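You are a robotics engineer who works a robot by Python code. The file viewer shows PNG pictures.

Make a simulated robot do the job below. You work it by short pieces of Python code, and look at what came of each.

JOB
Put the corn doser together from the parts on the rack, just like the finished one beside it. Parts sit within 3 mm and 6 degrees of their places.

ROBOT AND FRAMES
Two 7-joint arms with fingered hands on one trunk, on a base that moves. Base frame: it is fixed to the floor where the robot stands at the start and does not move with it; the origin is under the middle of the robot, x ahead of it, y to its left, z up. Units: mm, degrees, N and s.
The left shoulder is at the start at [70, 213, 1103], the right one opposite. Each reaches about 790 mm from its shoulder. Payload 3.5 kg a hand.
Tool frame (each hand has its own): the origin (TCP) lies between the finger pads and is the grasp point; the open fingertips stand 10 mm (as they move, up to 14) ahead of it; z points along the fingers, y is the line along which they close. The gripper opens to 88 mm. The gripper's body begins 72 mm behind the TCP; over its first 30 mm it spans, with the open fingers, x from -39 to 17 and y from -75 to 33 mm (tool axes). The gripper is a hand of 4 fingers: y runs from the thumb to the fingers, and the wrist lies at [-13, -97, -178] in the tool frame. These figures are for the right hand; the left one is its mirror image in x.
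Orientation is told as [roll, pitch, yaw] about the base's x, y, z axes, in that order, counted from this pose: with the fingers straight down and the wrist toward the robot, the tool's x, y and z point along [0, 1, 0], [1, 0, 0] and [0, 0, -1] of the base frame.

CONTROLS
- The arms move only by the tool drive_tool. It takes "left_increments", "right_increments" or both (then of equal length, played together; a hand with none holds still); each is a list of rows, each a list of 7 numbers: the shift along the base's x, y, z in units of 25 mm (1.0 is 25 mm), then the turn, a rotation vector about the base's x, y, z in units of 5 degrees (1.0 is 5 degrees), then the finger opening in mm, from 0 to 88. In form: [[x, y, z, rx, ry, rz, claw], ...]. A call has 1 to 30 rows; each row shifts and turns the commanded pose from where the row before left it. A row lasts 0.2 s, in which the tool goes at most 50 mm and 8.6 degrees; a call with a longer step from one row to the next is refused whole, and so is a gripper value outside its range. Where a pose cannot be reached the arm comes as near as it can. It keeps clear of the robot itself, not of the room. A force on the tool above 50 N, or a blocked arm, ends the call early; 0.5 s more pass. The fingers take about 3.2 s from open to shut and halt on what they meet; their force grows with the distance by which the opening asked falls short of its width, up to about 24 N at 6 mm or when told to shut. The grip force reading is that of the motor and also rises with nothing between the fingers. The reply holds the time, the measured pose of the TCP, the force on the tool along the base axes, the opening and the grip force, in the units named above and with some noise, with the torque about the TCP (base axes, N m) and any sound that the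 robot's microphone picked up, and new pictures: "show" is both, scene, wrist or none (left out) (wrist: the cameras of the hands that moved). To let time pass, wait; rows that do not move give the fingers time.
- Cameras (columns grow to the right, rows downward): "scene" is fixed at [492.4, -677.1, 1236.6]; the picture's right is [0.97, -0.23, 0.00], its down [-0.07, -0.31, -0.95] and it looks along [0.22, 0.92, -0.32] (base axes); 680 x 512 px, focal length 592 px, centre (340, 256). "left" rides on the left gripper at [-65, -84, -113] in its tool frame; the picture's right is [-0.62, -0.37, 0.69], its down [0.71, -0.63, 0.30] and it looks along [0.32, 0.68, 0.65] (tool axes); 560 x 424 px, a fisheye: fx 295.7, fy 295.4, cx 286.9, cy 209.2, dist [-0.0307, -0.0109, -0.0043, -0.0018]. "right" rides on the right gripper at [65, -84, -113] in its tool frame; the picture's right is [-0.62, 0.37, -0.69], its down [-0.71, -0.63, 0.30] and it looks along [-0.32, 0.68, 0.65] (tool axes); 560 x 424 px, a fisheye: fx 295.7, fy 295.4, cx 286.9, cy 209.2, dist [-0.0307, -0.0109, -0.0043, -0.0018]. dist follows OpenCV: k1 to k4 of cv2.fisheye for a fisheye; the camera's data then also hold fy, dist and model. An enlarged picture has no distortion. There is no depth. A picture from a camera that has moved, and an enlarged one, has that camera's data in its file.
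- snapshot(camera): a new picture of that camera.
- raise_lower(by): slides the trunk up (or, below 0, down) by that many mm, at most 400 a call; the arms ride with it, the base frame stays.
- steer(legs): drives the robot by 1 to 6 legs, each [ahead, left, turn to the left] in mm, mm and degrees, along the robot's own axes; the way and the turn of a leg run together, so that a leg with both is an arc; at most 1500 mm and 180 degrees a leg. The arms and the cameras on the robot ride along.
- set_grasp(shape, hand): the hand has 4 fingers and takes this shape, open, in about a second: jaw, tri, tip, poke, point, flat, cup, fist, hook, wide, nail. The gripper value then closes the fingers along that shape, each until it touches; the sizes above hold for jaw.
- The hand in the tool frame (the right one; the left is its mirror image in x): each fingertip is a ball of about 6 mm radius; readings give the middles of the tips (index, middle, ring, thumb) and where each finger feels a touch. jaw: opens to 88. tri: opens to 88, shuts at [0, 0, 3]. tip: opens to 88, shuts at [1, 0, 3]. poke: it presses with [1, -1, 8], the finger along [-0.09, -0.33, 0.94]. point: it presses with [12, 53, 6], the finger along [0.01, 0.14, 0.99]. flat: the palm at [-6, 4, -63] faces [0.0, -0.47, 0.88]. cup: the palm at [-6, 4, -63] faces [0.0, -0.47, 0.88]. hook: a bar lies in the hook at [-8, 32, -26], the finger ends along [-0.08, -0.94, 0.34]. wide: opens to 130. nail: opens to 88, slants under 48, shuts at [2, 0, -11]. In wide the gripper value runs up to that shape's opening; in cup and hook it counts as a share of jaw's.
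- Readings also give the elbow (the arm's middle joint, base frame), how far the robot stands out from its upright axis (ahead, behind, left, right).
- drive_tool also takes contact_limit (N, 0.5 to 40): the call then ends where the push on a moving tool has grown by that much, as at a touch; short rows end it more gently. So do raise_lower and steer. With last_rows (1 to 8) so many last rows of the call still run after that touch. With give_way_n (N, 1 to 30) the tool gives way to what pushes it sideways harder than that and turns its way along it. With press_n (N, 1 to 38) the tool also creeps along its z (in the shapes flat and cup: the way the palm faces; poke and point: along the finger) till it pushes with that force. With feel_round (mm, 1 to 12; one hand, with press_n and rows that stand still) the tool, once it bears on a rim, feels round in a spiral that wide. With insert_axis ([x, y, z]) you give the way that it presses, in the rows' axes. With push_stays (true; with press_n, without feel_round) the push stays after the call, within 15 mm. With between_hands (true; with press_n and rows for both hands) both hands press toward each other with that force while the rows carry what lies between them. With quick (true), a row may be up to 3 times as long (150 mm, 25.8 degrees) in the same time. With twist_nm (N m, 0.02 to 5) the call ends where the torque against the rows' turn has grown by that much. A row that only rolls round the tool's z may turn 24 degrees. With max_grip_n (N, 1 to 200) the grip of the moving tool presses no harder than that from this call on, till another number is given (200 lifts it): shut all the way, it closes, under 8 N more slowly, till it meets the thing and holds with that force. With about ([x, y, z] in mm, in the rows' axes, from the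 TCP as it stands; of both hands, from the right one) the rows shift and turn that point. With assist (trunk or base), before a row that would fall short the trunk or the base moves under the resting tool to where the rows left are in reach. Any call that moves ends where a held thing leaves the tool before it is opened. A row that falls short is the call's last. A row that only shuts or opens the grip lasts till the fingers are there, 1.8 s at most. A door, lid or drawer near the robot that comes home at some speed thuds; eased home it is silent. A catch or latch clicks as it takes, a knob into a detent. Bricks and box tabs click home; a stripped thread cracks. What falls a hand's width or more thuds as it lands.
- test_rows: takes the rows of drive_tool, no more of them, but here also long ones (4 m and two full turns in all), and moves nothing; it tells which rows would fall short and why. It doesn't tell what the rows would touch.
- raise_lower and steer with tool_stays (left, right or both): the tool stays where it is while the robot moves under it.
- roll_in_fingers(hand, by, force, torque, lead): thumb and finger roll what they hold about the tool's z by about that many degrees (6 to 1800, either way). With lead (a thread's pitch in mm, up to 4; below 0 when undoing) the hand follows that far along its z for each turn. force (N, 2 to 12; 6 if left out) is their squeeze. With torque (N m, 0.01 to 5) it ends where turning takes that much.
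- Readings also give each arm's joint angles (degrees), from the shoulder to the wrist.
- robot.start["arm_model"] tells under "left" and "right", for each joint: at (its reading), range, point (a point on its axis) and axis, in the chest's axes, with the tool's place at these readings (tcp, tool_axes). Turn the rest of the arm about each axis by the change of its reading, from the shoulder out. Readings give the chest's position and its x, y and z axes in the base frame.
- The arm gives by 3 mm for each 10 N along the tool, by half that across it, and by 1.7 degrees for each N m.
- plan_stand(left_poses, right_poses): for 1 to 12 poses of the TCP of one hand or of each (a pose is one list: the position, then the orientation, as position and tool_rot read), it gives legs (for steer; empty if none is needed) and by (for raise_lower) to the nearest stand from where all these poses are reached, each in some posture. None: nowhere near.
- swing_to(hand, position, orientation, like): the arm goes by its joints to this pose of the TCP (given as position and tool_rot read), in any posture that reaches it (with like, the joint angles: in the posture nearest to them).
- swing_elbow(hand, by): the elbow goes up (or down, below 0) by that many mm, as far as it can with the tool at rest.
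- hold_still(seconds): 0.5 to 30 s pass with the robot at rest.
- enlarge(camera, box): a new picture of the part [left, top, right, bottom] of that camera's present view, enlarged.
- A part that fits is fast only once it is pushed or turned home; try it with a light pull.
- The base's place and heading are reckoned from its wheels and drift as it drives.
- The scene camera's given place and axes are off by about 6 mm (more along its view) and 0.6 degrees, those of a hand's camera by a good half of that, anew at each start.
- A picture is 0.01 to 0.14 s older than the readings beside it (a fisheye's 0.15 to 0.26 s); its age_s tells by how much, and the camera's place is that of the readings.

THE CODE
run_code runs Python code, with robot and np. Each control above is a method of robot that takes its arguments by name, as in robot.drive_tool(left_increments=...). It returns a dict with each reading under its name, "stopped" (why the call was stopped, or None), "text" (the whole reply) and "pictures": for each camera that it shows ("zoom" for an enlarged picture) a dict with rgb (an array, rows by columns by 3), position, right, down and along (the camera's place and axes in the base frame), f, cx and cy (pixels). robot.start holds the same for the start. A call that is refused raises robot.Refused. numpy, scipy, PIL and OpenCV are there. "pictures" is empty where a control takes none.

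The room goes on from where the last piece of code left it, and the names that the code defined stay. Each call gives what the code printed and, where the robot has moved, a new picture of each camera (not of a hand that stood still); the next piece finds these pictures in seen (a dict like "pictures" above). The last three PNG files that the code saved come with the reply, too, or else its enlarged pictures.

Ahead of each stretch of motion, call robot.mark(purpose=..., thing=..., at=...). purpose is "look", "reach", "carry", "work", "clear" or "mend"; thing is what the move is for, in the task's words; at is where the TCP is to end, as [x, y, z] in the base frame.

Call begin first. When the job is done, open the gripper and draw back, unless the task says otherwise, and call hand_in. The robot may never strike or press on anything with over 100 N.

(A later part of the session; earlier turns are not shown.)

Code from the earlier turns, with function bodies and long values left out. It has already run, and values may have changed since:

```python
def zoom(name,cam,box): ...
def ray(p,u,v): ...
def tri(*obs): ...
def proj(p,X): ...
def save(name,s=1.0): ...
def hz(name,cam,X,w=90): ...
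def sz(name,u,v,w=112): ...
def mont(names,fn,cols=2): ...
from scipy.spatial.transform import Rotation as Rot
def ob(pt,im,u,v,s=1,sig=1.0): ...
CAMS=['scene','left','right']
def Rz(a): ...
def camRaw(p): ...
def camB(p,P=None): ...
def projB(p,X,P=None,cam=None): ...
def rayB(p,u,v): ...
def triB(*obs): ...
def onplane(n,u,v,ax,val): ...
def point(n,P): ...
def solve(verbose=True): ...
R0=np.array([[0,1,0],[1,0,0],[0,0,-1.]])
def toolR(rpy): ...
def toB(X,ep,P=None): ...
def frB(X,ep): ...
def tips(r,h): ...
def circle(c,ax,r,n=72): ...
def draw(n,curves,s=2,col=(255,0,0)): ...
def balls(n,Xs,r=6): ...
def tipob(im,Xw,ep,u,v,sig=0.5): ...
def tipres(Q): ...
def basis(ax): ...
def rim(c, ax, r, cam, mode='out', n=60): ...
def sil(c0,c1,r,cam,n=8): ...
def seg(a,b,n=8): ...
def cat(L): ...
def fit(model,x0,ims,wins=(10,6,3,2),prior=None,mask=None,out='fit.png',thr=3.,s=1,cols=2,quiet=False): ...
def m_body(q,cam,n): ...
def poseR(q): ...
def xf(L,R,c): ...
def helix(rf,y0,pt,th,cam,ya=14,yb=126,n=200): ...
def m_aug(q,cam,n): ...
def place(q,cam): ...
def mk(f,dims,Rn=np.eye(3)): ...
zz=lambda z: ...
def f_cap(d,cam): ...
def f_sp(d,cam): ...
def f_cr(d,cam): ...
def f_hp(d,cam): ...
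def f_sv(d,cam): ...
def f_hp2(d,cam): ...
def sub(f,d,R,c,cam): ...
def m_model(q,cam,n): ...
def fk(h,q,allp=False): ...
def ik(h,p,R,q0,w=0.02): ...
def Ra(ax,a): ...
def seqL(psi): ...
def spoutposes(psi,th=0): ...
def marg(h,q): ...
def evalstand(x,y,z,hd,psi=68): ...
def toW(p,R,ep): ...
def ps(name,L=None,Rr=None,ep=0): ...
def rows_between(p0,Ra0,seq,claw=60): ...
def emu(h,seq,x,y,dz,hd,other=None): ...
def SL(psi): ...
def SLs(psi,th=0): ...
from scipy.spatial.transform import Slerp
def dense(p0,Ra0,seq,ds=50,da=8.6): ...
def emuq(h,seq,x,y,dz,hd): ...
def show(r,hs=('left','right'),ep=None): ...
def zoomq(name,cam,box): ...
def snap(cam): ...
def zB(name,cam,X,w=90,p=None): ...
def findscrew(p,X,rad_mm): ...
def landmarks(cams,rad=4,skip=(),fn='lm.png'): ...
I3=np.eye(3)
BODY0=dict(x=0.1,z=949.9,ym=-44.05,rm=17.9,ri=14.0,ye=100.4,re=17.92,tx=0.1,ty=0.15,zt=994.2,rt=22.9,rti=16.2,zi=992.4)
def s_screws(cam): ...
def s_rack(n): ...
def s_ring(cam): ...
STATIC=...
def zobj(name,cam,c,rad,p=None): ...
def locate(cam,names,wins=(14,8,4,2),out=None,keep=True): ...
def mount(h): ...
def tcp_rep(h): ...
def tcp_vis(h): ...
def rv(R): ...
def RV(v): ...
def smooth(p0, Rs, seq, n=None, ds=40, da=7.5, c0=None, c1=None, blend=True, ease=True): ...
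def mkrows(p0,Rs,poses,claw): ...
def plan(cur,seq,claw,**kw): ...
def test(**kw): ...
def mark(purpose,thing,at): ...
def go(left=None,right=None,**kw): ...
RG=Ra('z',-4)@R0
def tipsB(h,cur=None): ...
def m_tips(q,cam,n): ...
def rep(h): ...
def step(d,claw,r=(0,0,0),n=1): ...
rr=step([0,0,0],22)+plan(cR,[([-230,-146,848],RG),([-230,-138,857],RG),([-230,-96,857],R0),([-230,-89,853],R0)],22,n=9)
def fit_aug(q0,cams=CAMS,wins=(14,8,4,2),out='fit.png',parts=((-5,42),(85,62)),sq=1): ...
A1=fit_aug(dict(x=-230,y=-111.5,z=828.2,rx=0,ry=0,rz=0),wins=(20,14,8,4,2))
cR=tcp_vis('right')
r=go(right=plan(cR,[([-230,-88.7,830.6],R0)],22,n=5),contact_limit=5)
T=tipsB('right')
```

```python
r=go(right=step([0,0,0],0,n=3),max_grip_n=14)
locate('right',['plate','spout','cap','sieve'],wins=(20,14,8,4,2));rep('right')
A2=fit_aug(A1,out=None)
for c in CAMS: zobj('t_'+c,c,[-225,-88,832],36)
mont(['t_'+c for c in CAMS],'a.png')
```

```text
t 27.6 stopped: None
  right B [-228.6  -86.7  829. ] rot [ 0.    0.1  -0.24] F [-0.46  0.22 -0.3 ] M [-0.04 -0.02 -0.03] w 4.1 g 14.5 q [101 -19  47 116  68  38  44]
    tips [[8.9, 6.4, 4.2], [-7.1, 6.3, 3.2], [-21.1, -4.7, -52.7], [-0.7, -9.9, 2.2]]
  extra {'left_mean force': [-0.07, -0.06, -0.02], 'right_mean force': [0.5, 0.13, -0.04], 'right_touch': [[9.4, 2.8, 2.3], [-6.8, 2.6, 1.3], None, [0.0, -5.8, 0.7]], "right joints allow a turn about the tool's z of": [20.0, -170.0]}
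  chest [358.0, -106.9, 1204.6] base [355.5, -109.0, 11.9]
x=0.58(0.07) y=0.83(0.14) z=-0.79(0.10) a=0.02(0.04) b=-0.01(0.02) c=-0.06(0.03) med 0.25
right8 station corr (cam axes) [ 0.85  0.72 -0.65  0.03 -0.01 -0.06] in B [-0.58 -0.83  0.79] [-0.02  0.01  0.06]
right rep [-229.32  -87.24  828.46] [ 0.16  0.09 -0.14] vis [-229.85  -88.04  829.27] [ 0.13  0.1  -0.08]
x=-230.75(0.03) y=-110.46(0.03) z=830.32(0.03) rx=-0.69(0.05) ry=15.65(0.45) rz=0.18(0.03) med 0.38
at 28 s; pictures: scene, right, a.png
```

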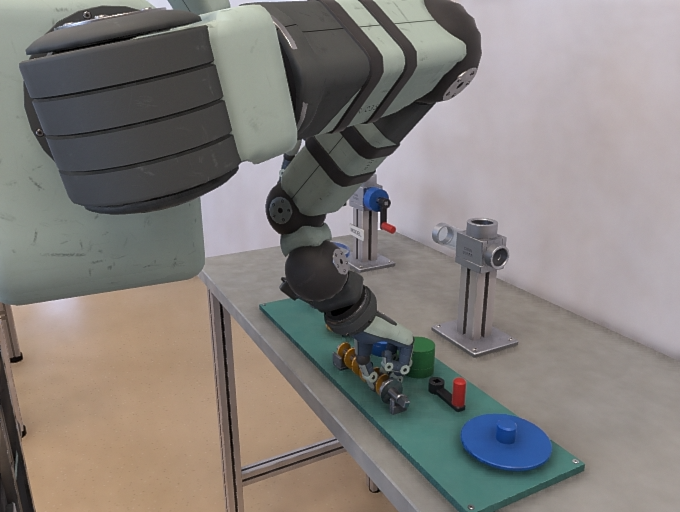

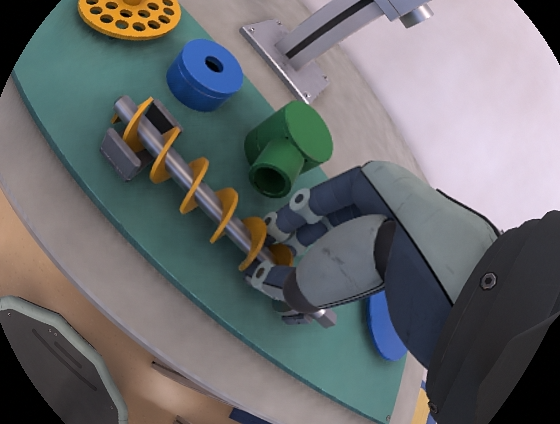

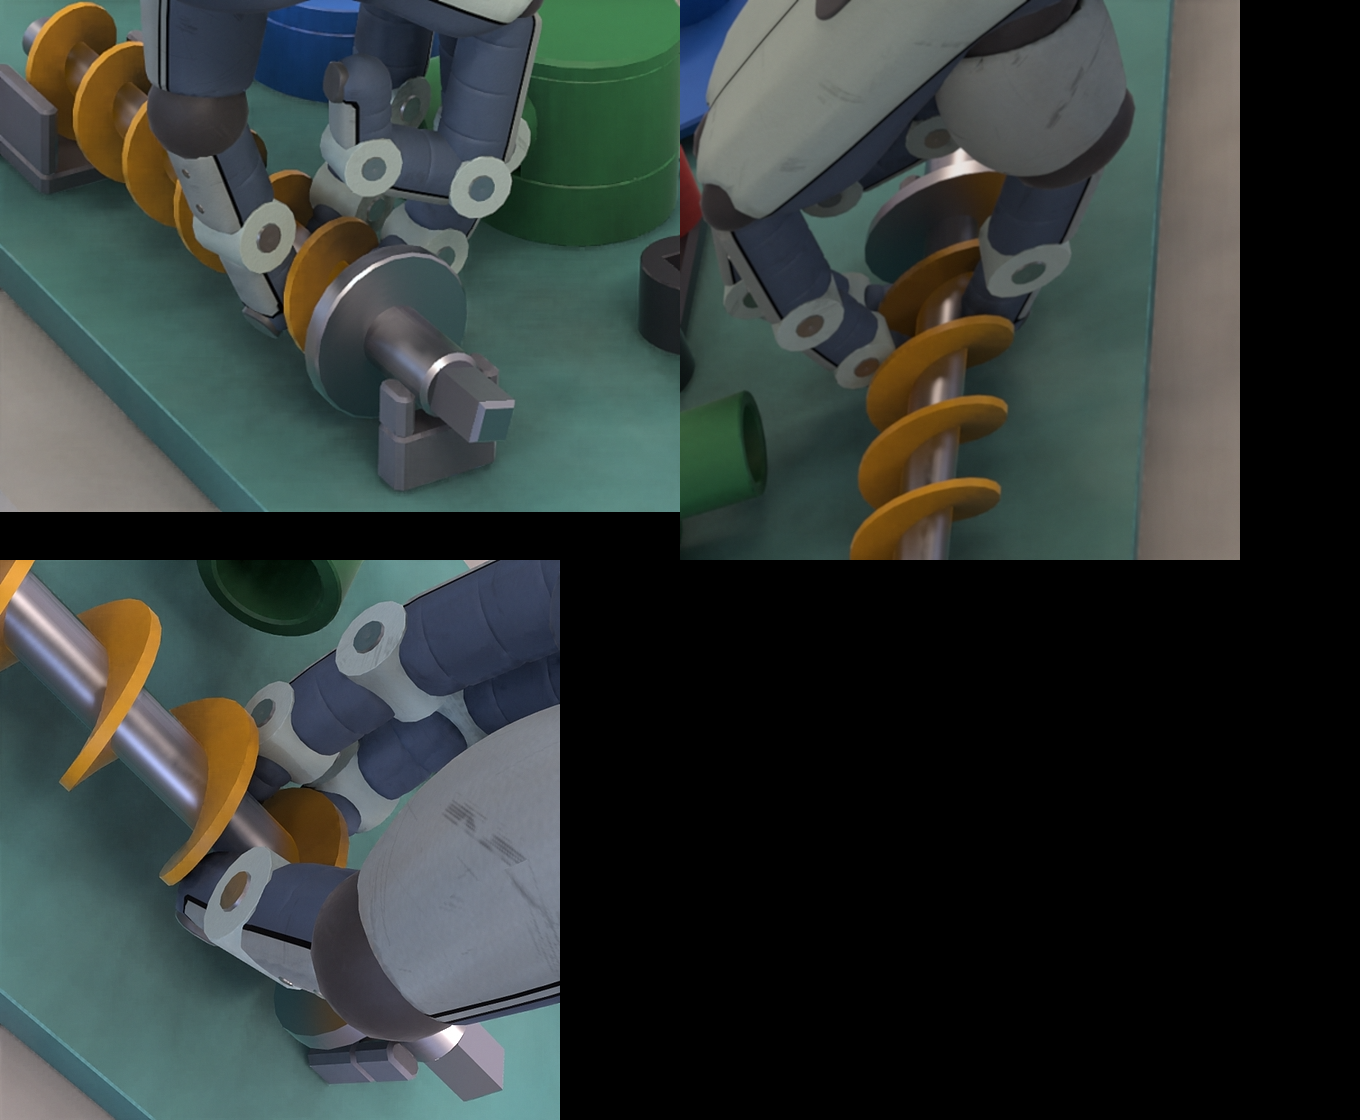

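```python
mark('carry','auger',[0,-62,950])
def rel(cur,q,Rq=None):
    Rq=poseR(q) if Rq is None else Rq
    return cur[1].T@(np.array([q['x'],q['y'],q['z']])-cur[0]),cur[1].T@Rq
def pred_aug(cur,g):
    c=cur[0]+cur[1]@g[0];e=Rot.from_matrix(cur[1]@g[1]).as_euler('yxz',degrees=True);return dict(x=c[0],y=c[1],z=c[2],rx=e[1],ry=e[0],rz=e[2])
cR=tcp_vis('right');G=rel(cR,A2)
r=go(right=plan(cR,[(cR[0]+[0.5,0,22],R0),(cR[0]+[8,-8,50],R0)],0,n=6))
locate('right',['plate','spout','cap','sieve','body'],wins=(20,14,8,4,2));cR=rep('right')
q=pred_aug(cR,G);print({k:round(v,2) for k,v in q.items()})
A3=fit_aug(q,wins=(24,14,8,4,2))
```

```text
t 29.2 stopped: None
  right B [-221.51  -94.68  879.6 ] rot [ 0.    0.   -0.04] F [-0.45  0.64 -0.9 ] M [-0.01  0.03 -0.02] w 3.6 g 14.0 q [109 -14  54 123  70  33  44]
    tips [[8.9, 4.7, 2.6], [-7.1, 6.3, 3.2], [-20.7, -3.9, -54.8], [-0.7, -9.9, 2.2]]
  extra {'right_touch': [[9.1, 2.7, 2.4], [-7.1, 2.8, 2.5], None, [-0.4, -6.2, 1.3]], "right joints allow a turn about the tool's z of": [30.0, -180.0]}
  chest [357.3, -109.5, 1203.7] base [355.5, -109.0, 11.9]
x=1.09(0.09) y=1.91(0.15) z=-1.31(0.12) a=-0.01(0.04) b=0.03(0.03) c=-0.10(0.03) med 0.25
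right9 station corr (cam axes) [ 1.69  1.65 -0.98  0.09 -0.01 -0.05] in B [-1.08 -1.91  1.31] [ 0.01 -0.03  0.1 ]
right rep [-222.2   -94.41  878.84] [ 0.15  0.08 -0.08] vis [-223.12  -96.15  880.18] [0.16 0.05 0.01]
{'x': np.float64(-223.97), 'y': np.float64(-118.58), 'z': np.float64(881.22), 'rx': np.float64(-0.67), 'ry': np.float64(15.61), 'rz': np.float64(0.28)}
x=-223.20(0.03) y=-118.41(0.04) z=880.92(0.03) rx=-1.22(0.04) ry=15.00(0.55) rz=1.95(0.04) med 0.44
at 29 s; pictures: scene, right, fit.png
```

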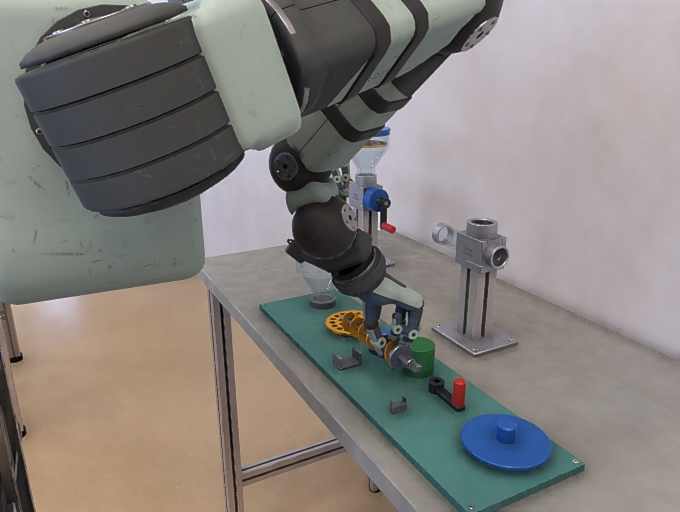

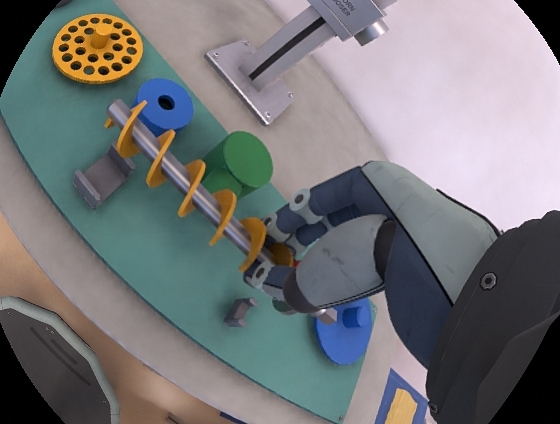

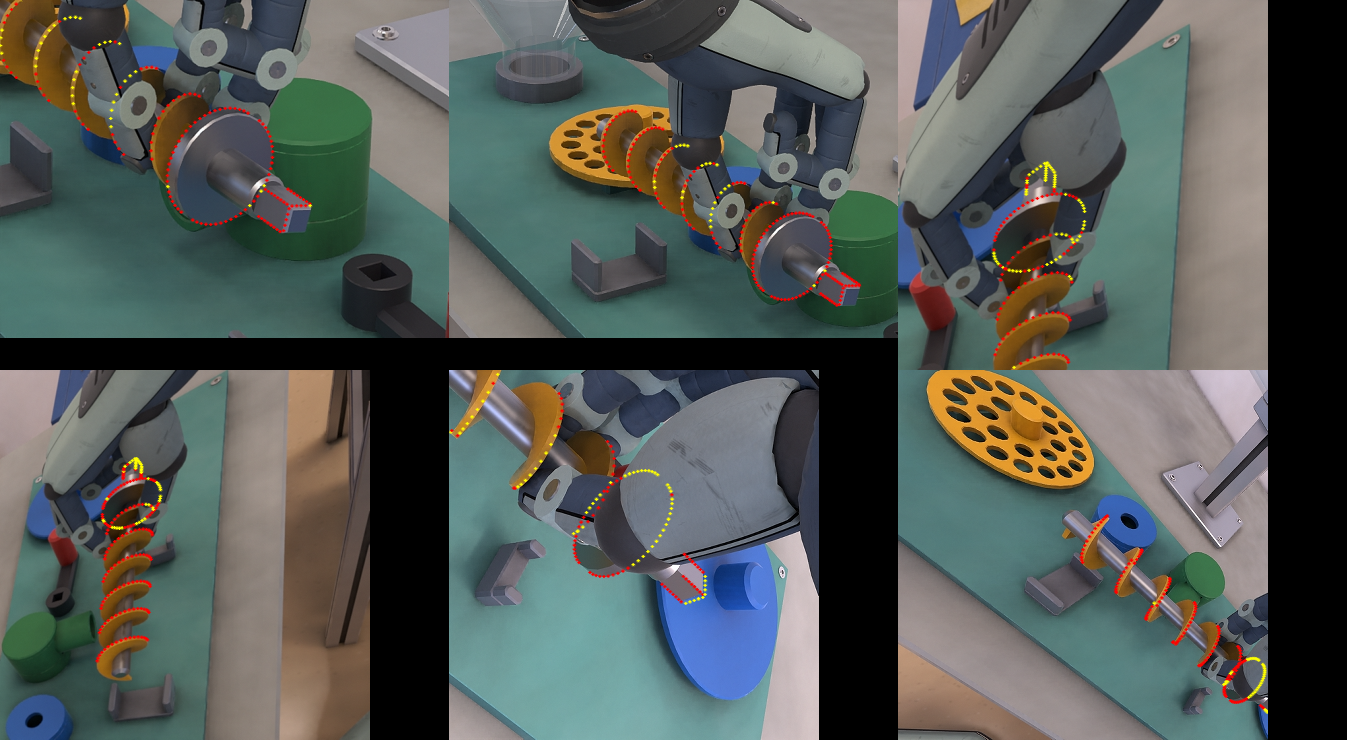

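```python
G=rel(cR,A3)
def hand_for(g,c,Rq): R=Rq@g[1].T;return np.array(c,float)-R@g[0],R
H=hand_for(G,[0.1,-190,949.9],I3);print(H[0],rv(H[1]@R0.T))
sl=Slerp([0,1],Rot.from_matrix([cR[1],H[1]]))
rr=plan(cR,[([-175,-140,915],sl(.3).as_matrix()),([-90,-172,943],sl(.7).as_matrix()),H],0,ds=30)
test(right=rr+step([0,105,0],0,n=4))
r=go(right=rr)
locate('right',['plate','body'],wins=(20,14,8,4,2),out='a.png');cR=rep('right')
q=pred_aug(cR,G);print({k:round(float(v),2) for k,v in q.items()})
A4=fit_aug(q,wins=(20,14,8,4,2))
```

```text
[   0.98 -167.75  949.86] [  1.62 -14.93  -1.74]
test {'right': 16} ok
t 32.7 stopped: None
  right B [   2.62 -165.54  949.2 ] rot [  1.76 -14.93  -1.47] F [ 1.16 -0.31  0.1 ] M [-0.    0.03  0.04] w 3.2 g 14.7 q [114   8  44  97  40  33  -4]
    tips [[8.2, 6.1, 4.5], [-8.1, 5.9, 2.9], [-20.6, -3.5, -54.6], [0.5, -9.9, 1.9]]
  extra {'right_touch': [[8.1, 3.6, 2.8], [-7.3, 3.6, 2.4], None, [0.5, -6.1, 0.4]], "right joints allow a turn about the tool's z of": [70.0, -150.0]}
  chest [358.0, -108.2, 1201.8] base [355.5, -109.0, 11.9]
x=-0.75(0.42) y=0.84(0.49) z=-0.35(0.27) a=0.07(0.08) b=-0.04(0.10) c=0.14(0.21) med 0.14
right10 station corr (cam axes) [ 0.93  0.    0.73 -0.14  0.07 -0.  ] in B [ 0.75 -0.84  0.35] [-0.07  0.04 -0.14]
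right rep [   1.53 -164.94  949.57] [  1.67 -14.93  -1.52] vis [   2.06 -166.16  949.9 ] [  1.58 -14.89  -1.66]
{'x': 1.21, 'y': -188.41, 'z': 949.97, 'rx': -0.05, 'ry': 0.04, 'rz': 0.08}
x=0.84(0.04) y=-188.32(0.03) z=949.66(0.03) rx=0.14(0.04) ry=-0.71(0.46) rz=-0.53(0.04) med 0.40
at 33 s; pictures: scene, right, a.png, fit.png
```

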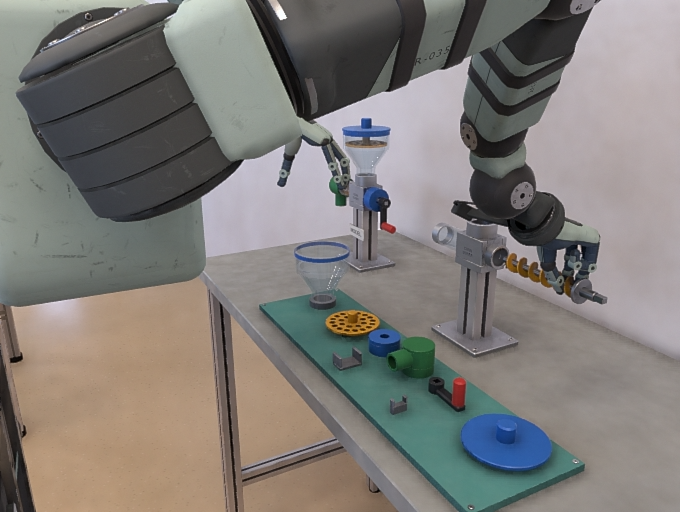

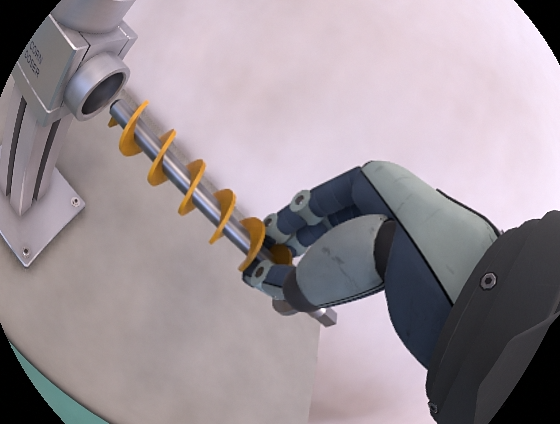

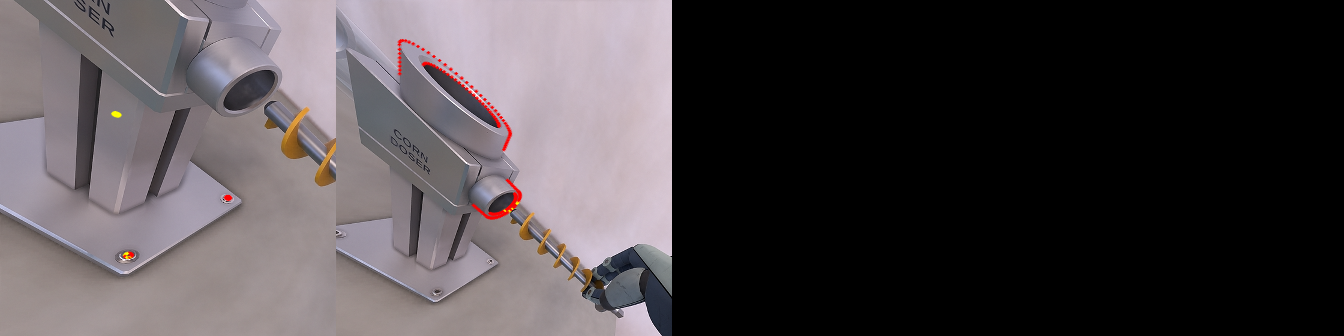

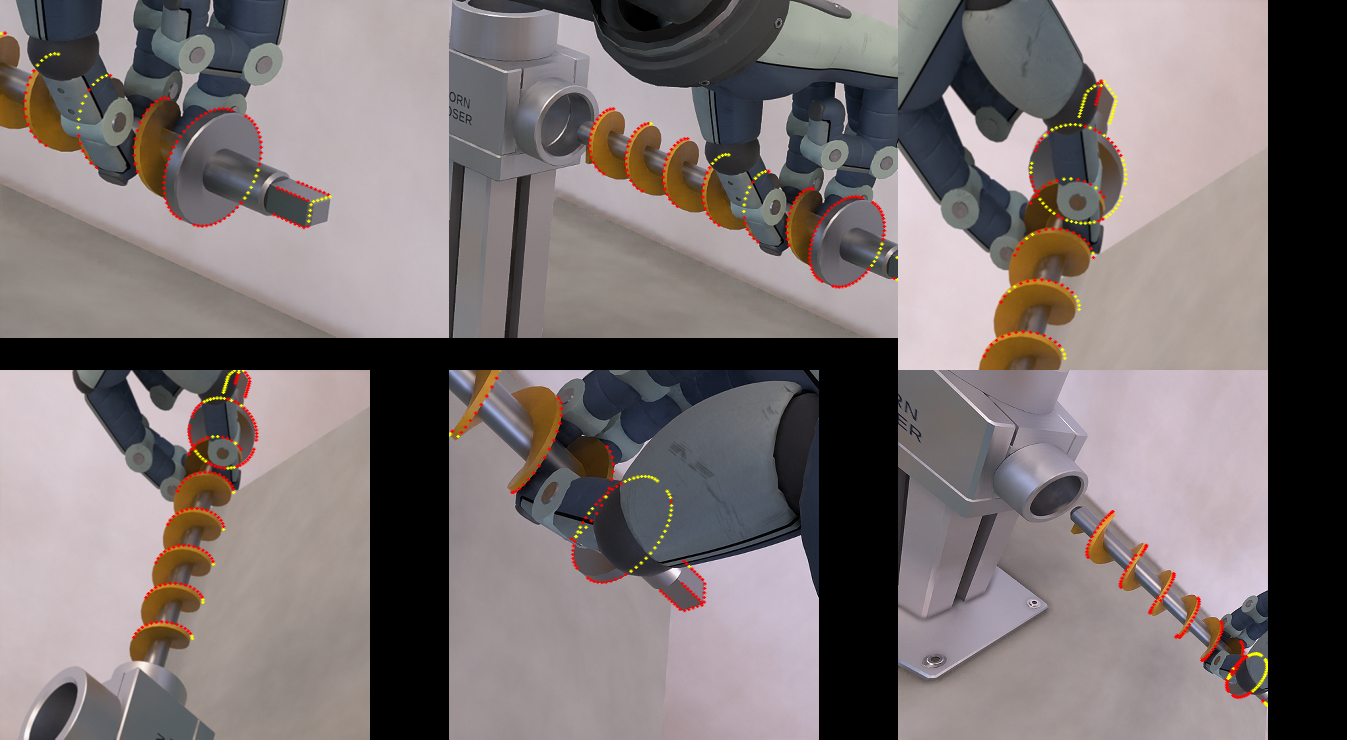

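```python
STATIC['mouth']=(lambda cam:m_body(BODY0,cam,'')[:3],[0,-38,950],26)
STATIC['socket']=(lambda cam:m_body(BODY0,cam,'')[5:],[0,0,986],30)
STATIC['tube']=(lambda cam:m_body(BODY0,cam,'')[3:5],[0,94,950],26)
locate('left',['mouth','socket','tube','plate','cap','spout','crank','sieve'],wins=(20,14,8,4,2),out='a.png')
locate('right',['plate','body','mouth'],wins=(8,4,2));cR=rep('right')
def augrep(q): 
    c=np.array([q['x'],q['y'],q['z']]);print('   tip',c+poseR(q)@[0,132,0])
for cams in (['scene','left'],['scene','right'],['left','right'],CAMS):
    A5=fit_aug(A4,cams,wins=(8,4,2));augrep(A5)
```

```text
x=2.00(0.12) y=1.98(0.12) z=0.58(0.17) a=-0.08(0.02) b=0.05(0.02) c=-0.25(0.01) med 0.24
left10 station corr (cam axes) [ 2.24 -1.67 -0.68 -0.22 -0.13 -0.09] in B [-1.98 -2.   -0.59] [ 0.08 -0.05  0.25]
x=-0.01(0.28) y=0.15(0.37) z=0.03(0.20) a=-0.01(0.06) b=0.00(0.07) c=-0.04(0.15) med 0.23
right10 station corr (cam axes) [ 1.01  0.12  0.8  -0.11  0.05 -0.01] in B [ 0.76 -0.99  0.32] [-0.05  0.04 -0.1 ]
right rep [   1.53 -164.94  949.57] [  1.67 -14.93  -1.52] vis [   2.12 -166.21  949.86] [  1.6  -14.89  -1.62]
x=0.68(0.04) y=-188.41(0.03) z=949.70(0.03) rx=0.03(0.03) ry=-1.23(0.53) rz=-0.53(0.04) med 0.24
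   tip [  1.9  -56.42 949.76]
x=0.62(0.04) y=-188.46(0.03) z=949.71(0.03) rx=0.02(0.04) ry=-0.53(0.49) rz=-0.52(0.04) med 0.24
   tip [  1.81 -56.47 949.76]
x=0.81(0.06) y=-188.55(0.05) z=949.71(0.05) rx=0.03(0.04) ry=-1.43(0.68) rz=-0.54(0.05) med 0.22
   tip [  2.06 -56.55 949.77]
x=0.68(0.03) y=-188.43(0.03) z=949.72(0.02) rx=0.03(0.03) ry=-0.76(0.44) rz=-0.54(0.03) med 0.25
   tip [  1.92 -56.44 949.79]
at 33 s; pictures: a.png, fit.png
```

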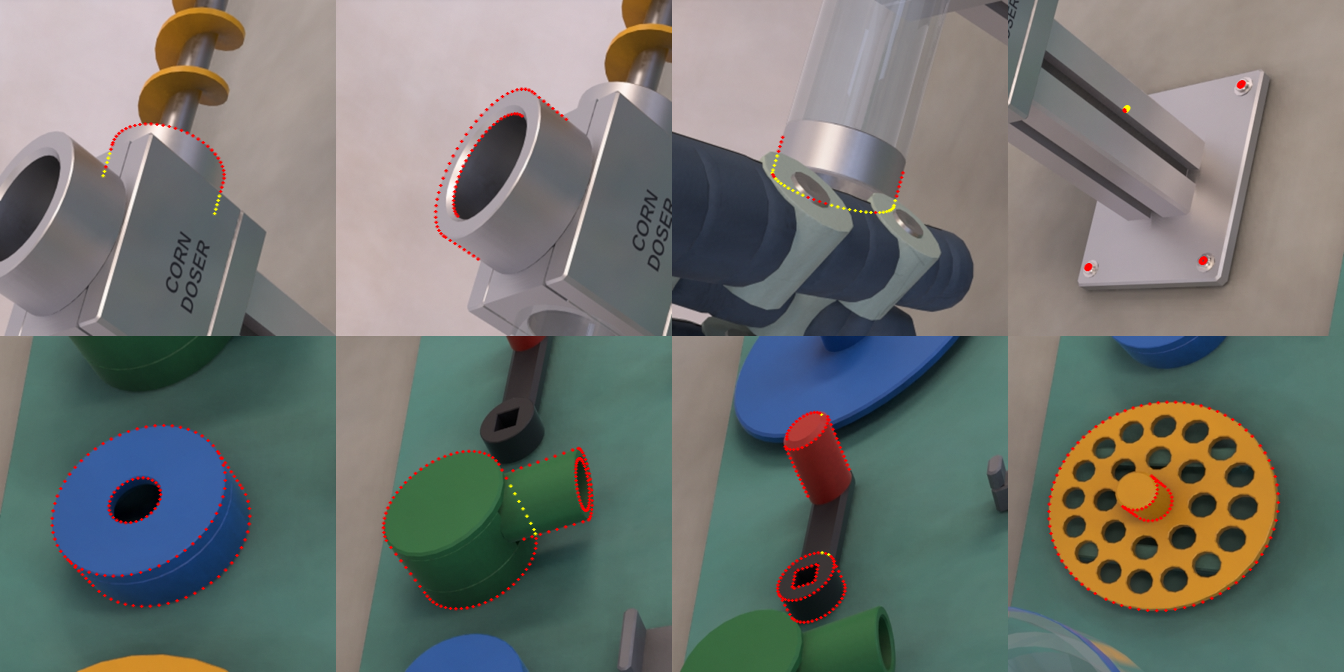

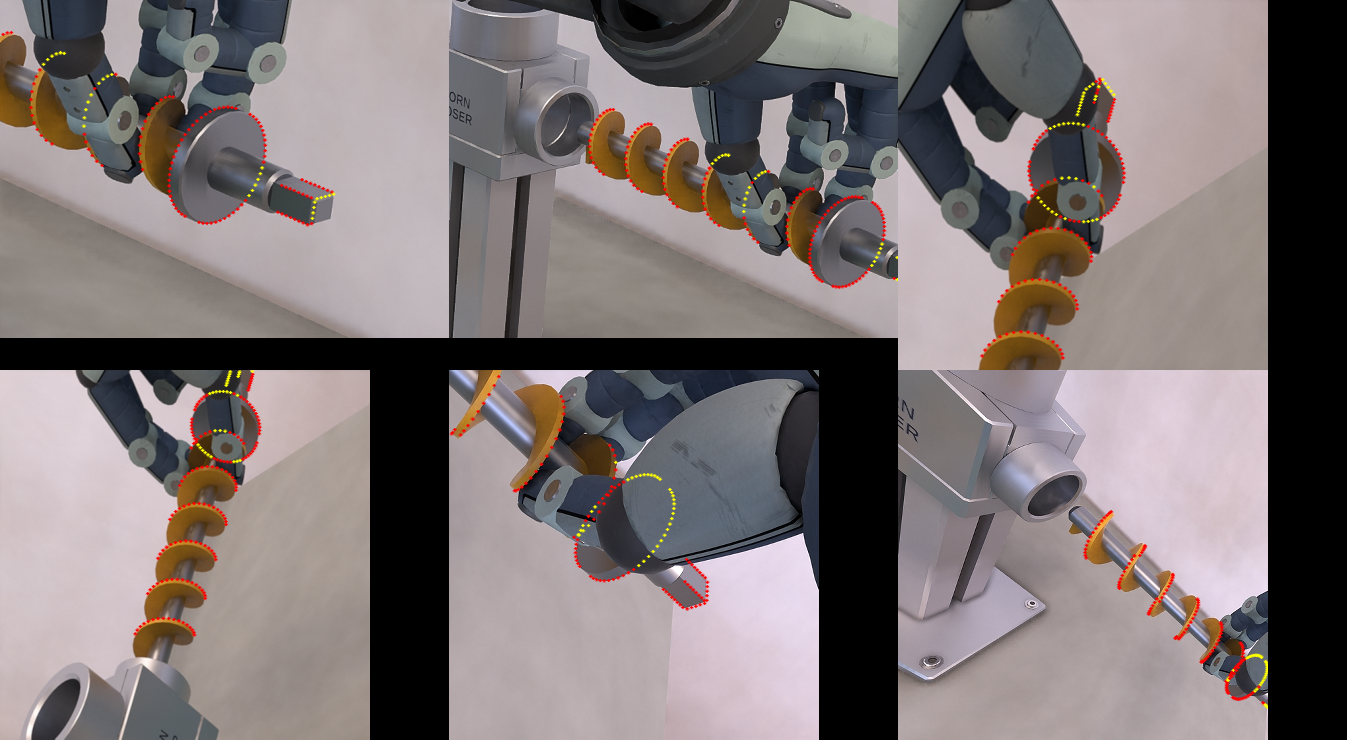

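```python
G=rel(cR,A5)
H1=hand_for(G,[0.1,-181,950.2],I3);H2=hand_for(G,[0.1,-150,950.2],I3)
rr=plan(cR,[H1],0,n=3,ease=False)+plan(H1,[H2],0,n=8,ease=False)
r=go(right=rr,contact_limit=4)
def locL(names=['mouth','socket','plate','cap','spout','crank','sieve']): locate('left',names,wins=(20,14,8,4,2))
locL();locate('right',['plate','body','mouth'],wins=(20,14,8,4,2));cR=rep('right')
A6=fit_aug(pred_aug(cR,G),parts=((-5,42),(60,45)));augrep(A6)
```

```text
t 35.3 stopped: None
  right B [   2.53 -126.83  949.2 ] rot [  1.38 -14.22  -1.53] F [ 0.46  0.19 -1.  ] M [-0.01  0.   -0.02] w 3.2 g 14.1 q [112   2  48  92  45  31  -2]
    tips [[7.6, 5.2, 4.0], [-8.1, 5.9, 2.9], [-20.6, -3.5, -54.6], [0.1, -9.3, 2.4]]
  extra {'right_touch': [[7.7, 2.7, 1.6], [-7.9, 2.4, 2.3], None, [0.1, -6.9, 1.2]], "right joints allow a turn about the tool's z of": [60.0, -140.0]}
  chest [358.7, -109.6, 1203.1] base [355.5, -109.0, 11.9]
x=2.14(0.13) y=2.12(0.13) z=0.59(0.19) a=-0.09(0.02) b=0.06(0.03) c=-0.25(0.01) med 0.24
left11 station corr (cam axes) [ 2.37 -1.8  -0.75 -0.22 -0.13 -0.09] in B [-2.12 -2.14 -0.6 ] [ 0.09 -0.06  0.25]
x=1.56(0.13) y=2.09(0.21) z=-0.80(0.13) a=-0.10(0.04) b=-0.07(0.05) c=-0.07(0.08) med 0.23
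right11 station corr (cam axes) [ 1.68  1.93 -0.95  0.02 -0.13  0.03] in B [-1.54 -2.1   0.81] [0.1  0.07 0.07]
right rep [   2.66 -126.96  948.87] [  1.31 -14.23  -1.48] vis [   1.07 -128.77  949.43] [  1.41 -14.16  -1.42]
x=-0.28(0.03) y=-151.41(0.02) z=949.58(0.02) rx=0.22(0.03) ry=-0.08(0.38) rz=0.39(0.03) med 0.25
   tip [ -1.17 -19.41 950.09]
at 35 s; pictures: scene, right, fit.png
```

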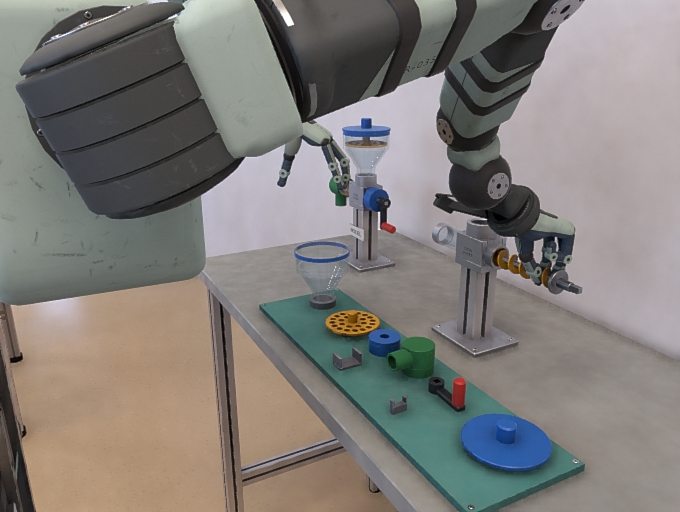

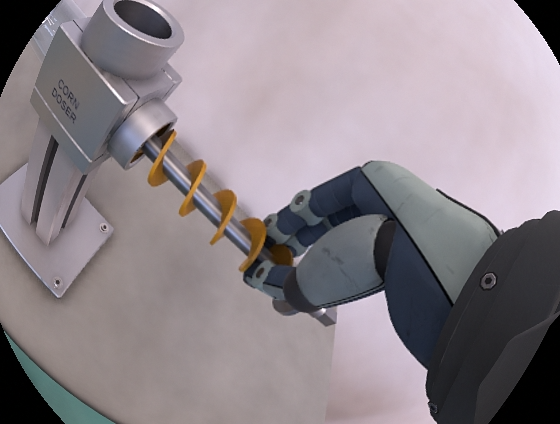

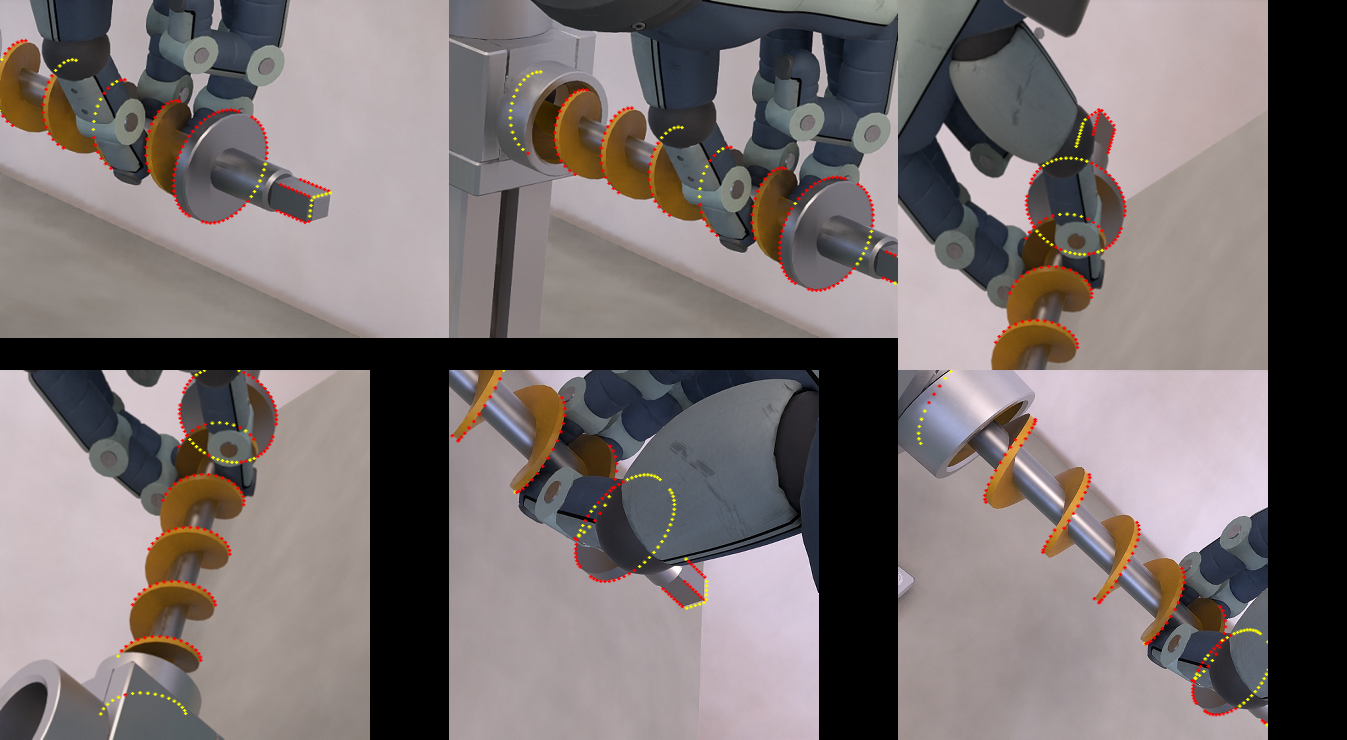

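```python
rr=step([0.4,6,0.1],0,r=(-.15,0,-.3),n=2)+step([0,58,0],0,n=12)
r=go(right=rr,contact_limit=5)
locL();locate('right',['plate','body','mouth','socket'],wins=(20,14,8,4,2));cR=rep('right')
A7=fit_aug(pred_aug(cR,G),parts=((-5,42),));augrep(A7)
```

```text
t 39.2 stopped: None
  right B [  3.49 -64.6  950.4 ] rot [  1.39 -14.22  -1.43] F [-1.42  0.89 -0.5 ] M [-0.03 -0.01  0.06] w 3.7 g 13.6 q [109  -8  52  82  50  28   1]
    tips [[5.3, 5.9, 4.1], [-6.8, 7.2, 3.1], [-20.6, -3.5, -54.6], [0.1, -9.3, 2.4]]
  extra {'right_touch': [[4.6, 3.1, 2.9], [-6.6, 4.5, 0.8], None, [-0.3, -5.4, 1.0]], "right joints allow a turn about the tool's z of": [40.0, -130.0]}
  chest [358.3, -109.4, 1203.1] base [355.5, -109.0, 11.9]
x=1.93(0.13) y=2.03(0.13) z=0.58(0.19) a=-0.09(0.02) b=0.04(0.03) c=-0.25(0.01) med 0.25
left12 station corr (cam axes) [ 2.2  -1.72 -0.63 -0.22 -0.12 -0.09] in B [-1.91 -2.04 -0.59] [ 0.08 -0.04  0.25]
x=1.08(0.13) y=1.64(0.13) z=-0.18(0.11) a=-0.16(0.04) b=0.08(0.06) c=-0.06(0.05) med 0.24
right12 station corr (cam axes) [ 1.    1.65 -0.43  0.12 -0.06  0.12] in B [-1.08 -1.65  0.18] [ 0.16 -0.08  0.06]
right rep [  3.07 -63.12 949.92] [  1.36 -14.1   -1.33] vis [  2.19 -64.38 950.07] [  1.52 -14.18  -1.29]
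x=1.09(0.04) y=-87.79(0.04) z=950.39(0.03) rx=-0.33(0.06) ry=0.45(0.58) rz=0.34(0.10) med 0.39
   tip [  0.32  44.21 949.62]
at 39 s; pictures: scene, right, fit.png
```

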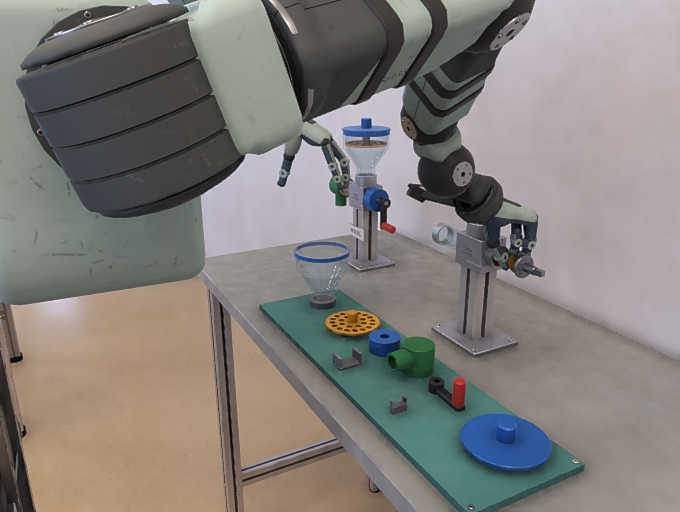

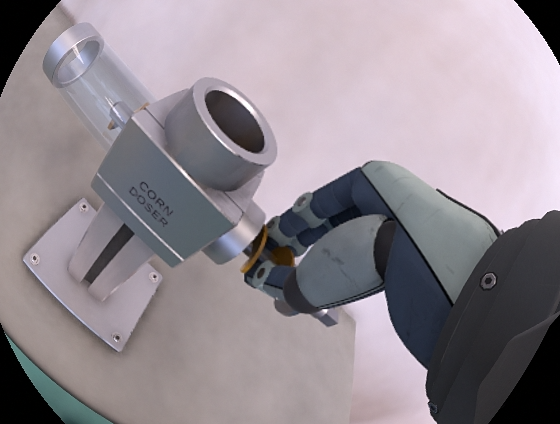

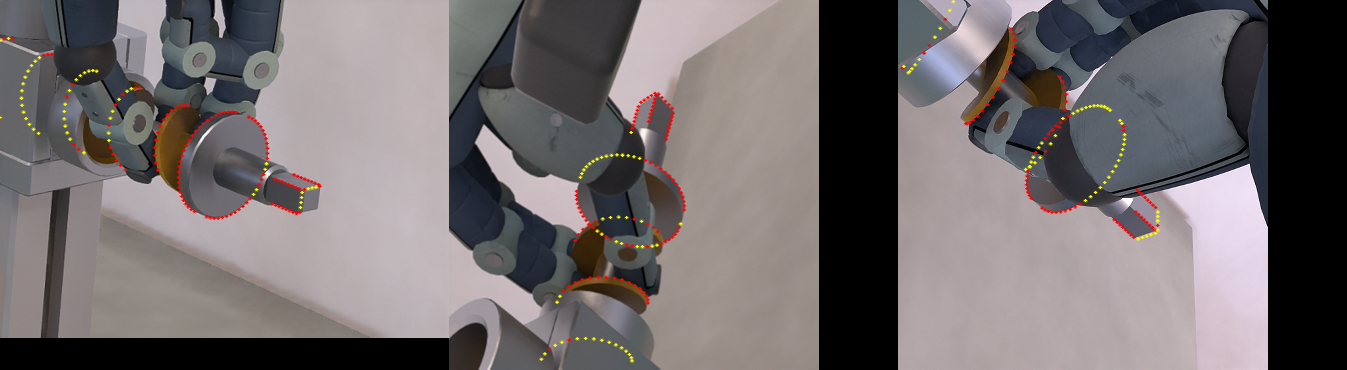

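```python
mark('reach','auger',[0.5,-109,952])
rr=step([-.7,0,-.3],0)+step([0,0,0],46)+plan(cR,[(cR[0]+[-1.5,-45,2.5],cR[1])],46,n=5)
r=go(right=rr)
locL();locate('right',['plate','body','mouth','socket'],wins=(20,14,8,4,2));cR=rep('right')
A8=fit_aug({**A7,'x':0.3,'z':949.3,'rx':0.2},parts=((-5,42),));augrep(A8);print(tipsB('right'))
```

```text
t 42.3 stopped: None
  right B [  -0.55 -109.15  952.  ] rot [  1.39 -14.22  -1.43] F [ 0.53 -0.35  0.2 ] M [0.01 0.01 0.01] w 46.1 g 0.0 q [112  -1  49  90  47  30   0]
    tips [[7.0, 29.8, 3.2], [-8.1, 29.0, 3.0], [-21.2, -5.4, -47.5], [0.7, -29.6, 2.8]]
  extra {"right joints allow a turn about the tool's z of": [50.0, -140.0]}
  chest [358.5, -109.7, 1203.1] base [355.5, -109.0, 11.9]
x=2.06(0.13) y=2.00(0.13) z=0.73(0.19) a=-0.06(0.02) b=0.06(0.03) c=-0.24(0.01) med 0.24
left13 station corr (cam axes) [ 2.39 -1.63 -0.63 -0.2  -0.14 -0.1 ] in B [-2.04 -2.01 -0.74] [ 0.06 -0.06  0.24]
x=1.80(0.11) y=0.13(0.10) z=-0.99(0.12) a=-0.05(0.03) b=-0.06(0.05) c=-0.18(0.04) med 0.24
right13 station corr (cam axes) [ 0.51  0.62 -1.89  0.1  -0.15 -0.06] in B [-1.8  -0.14  0.99] [0.05 0.06 0.18]
right rep [   1.89 -109.77  951.5 ] [  1.47 -14.21  -1.51] vis [   0.19 -109.49  952.32] [  1.54 -14.15  -1.34]
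x=0.63(0.05) y=-89.45(0.03) z=948.17(0.04) rx=1.37(0.06) ry=-7.30(0.46) rz=0.75(0.09) med 0.29
   tip [ -1.1   42.5  951.32]
[[  30.   -103.2   956.7 ]
 [  28.88 -118.28  956.25]
 [ -17.08 -131.66  996.42]
 [ -27.8  -107.94  942.41]]
at 42 s; pictures: scene, right, fit.png
```

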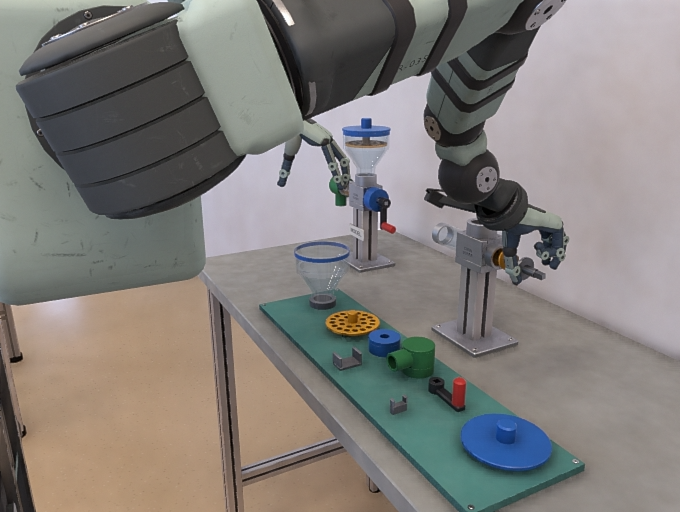

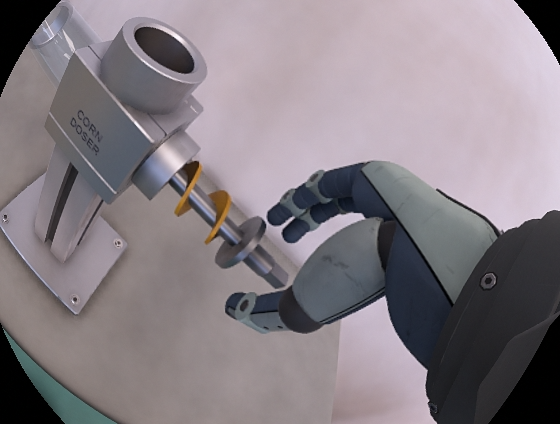

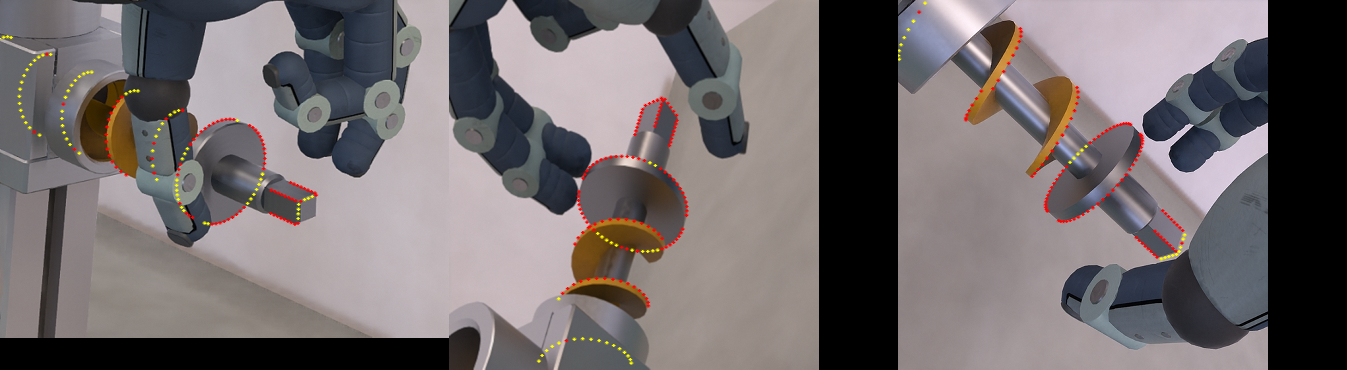

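```python
r=go(right=step([.6,0,-2.6],22,n=2)+step([0,0,0],0,n=2),max_grip_n=8)
mark('work','auger',[0.5,-64,951])
r=go(right=step([-.4,6,1.2],0,n=2)+step([0,32,0.3],0,n=7)+step([0,11,0],0,n=6),contact_limit=4)
locL();locate('right',['plate','body','mouth','socket'],wins=(20,14,8,4,2));cR=rep('right')
A9=fit_aug({**A8,'y':-44.5,'z':949.7,'rx':0,'rz':0,'x':0.2},parts=((-5,42),(100,50)));augrep(A9)
```

```text
t 45.0 stopped: None
  right B [   0.23 -108.94  950.3 ] rot [  1.38 -14.22  -1.53] F [-0.27 -0.24  1.2 ] M [-0.01 -0.02  0.01] w 8.6 g 6.7 q [111  -1  49  90  47  30   0]
    tips [[8.1, 9.0, 2.9], [-7.1, 8.3, 2.5], [-21.5, -5.5, -51.0], [0.5, -12.1, 2.3]]
  extra {'left_mean force': [0.23, 0.2, -0.01], 'right_mean force': [0.2, -0.1, 0.14], 'right_touch': [[7.4, 4.8, 3.0], [-6.1, 4.5, 3.2], None, [0.9, -6.9, 2.2]], "right joints allow a turn about the tool's z of": [50.0, -140.0]}
  chest [358.5, -109.8, 1203.1] base [355.5, -109.0, 11.9]
t 48.3 stopped: None
  right B [  0.2  -62.59 951.3 ] rot [  1.28 -14.32  -1.54] F [-0.55 -4.41  0.2 ] M [ 0.    0.01 -0.05] w 8.1 g 8.1 q [110  -9  52  83  51  27   2]
    tips [[8.1, 9.0, 2.9], [-7.5, 8.2, 2.7], [-20.9, -3.3, -54.8], [0.1, -11.4, 2.9]]
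  extra {'right_touch': [[8.1, 4.7, 3.4], [-5.5, 5.2, 2.2], None, [-0.1, -6.8, 2.2]], "right joints allow a turn about the tool's z of": [40.0, -130.0]}
  chest [358.4, -109.1, 1204.7] base [355.5, -109.0, 11.9]
x=2.24(0.13) y=1.30(0.13) z=-0.25(0.19) a=-0.04(0.02) b=0.11(0.03) c=-0.23(0.01) med 0.24
left15 station corr (cam axes) [ 1.67 -1.28 -1.53 -0.16 -0.18 -0.1 ] in B [-2.23 -1.32  0.24] [ 0.04 -0.11  0.23]
x=2.36(0.14) y=0.85(0.16) z=-1.06(0.11) a=-0.10(0.04) b=0.03(0.06) c=-0.13(0.06) med 0.25
right15 station corr (cam axes) [ 0.93  1.4  -2.14  0.13 -0.1   0.03] in B [-2.36 -0.86  1.06] [ 0.1  -0.03  0.13]
right rep [  1.27 -62.9  950.65] [  1.27 -14.19  -1.57] vis [ -0.9  -63.34 951.65] [  1.39 -14.22  -1.45]
x=-0.37(0.05) y=-43.32(0.04) z=949.38(0.04) rx=-0.05(0.03) ry=-9.80(0.66) rz=0.02(0.04) med 0.27
   tip [ -0.43  88.68 949.26]
at 48 s; pictures: scene, right, fit.png
```

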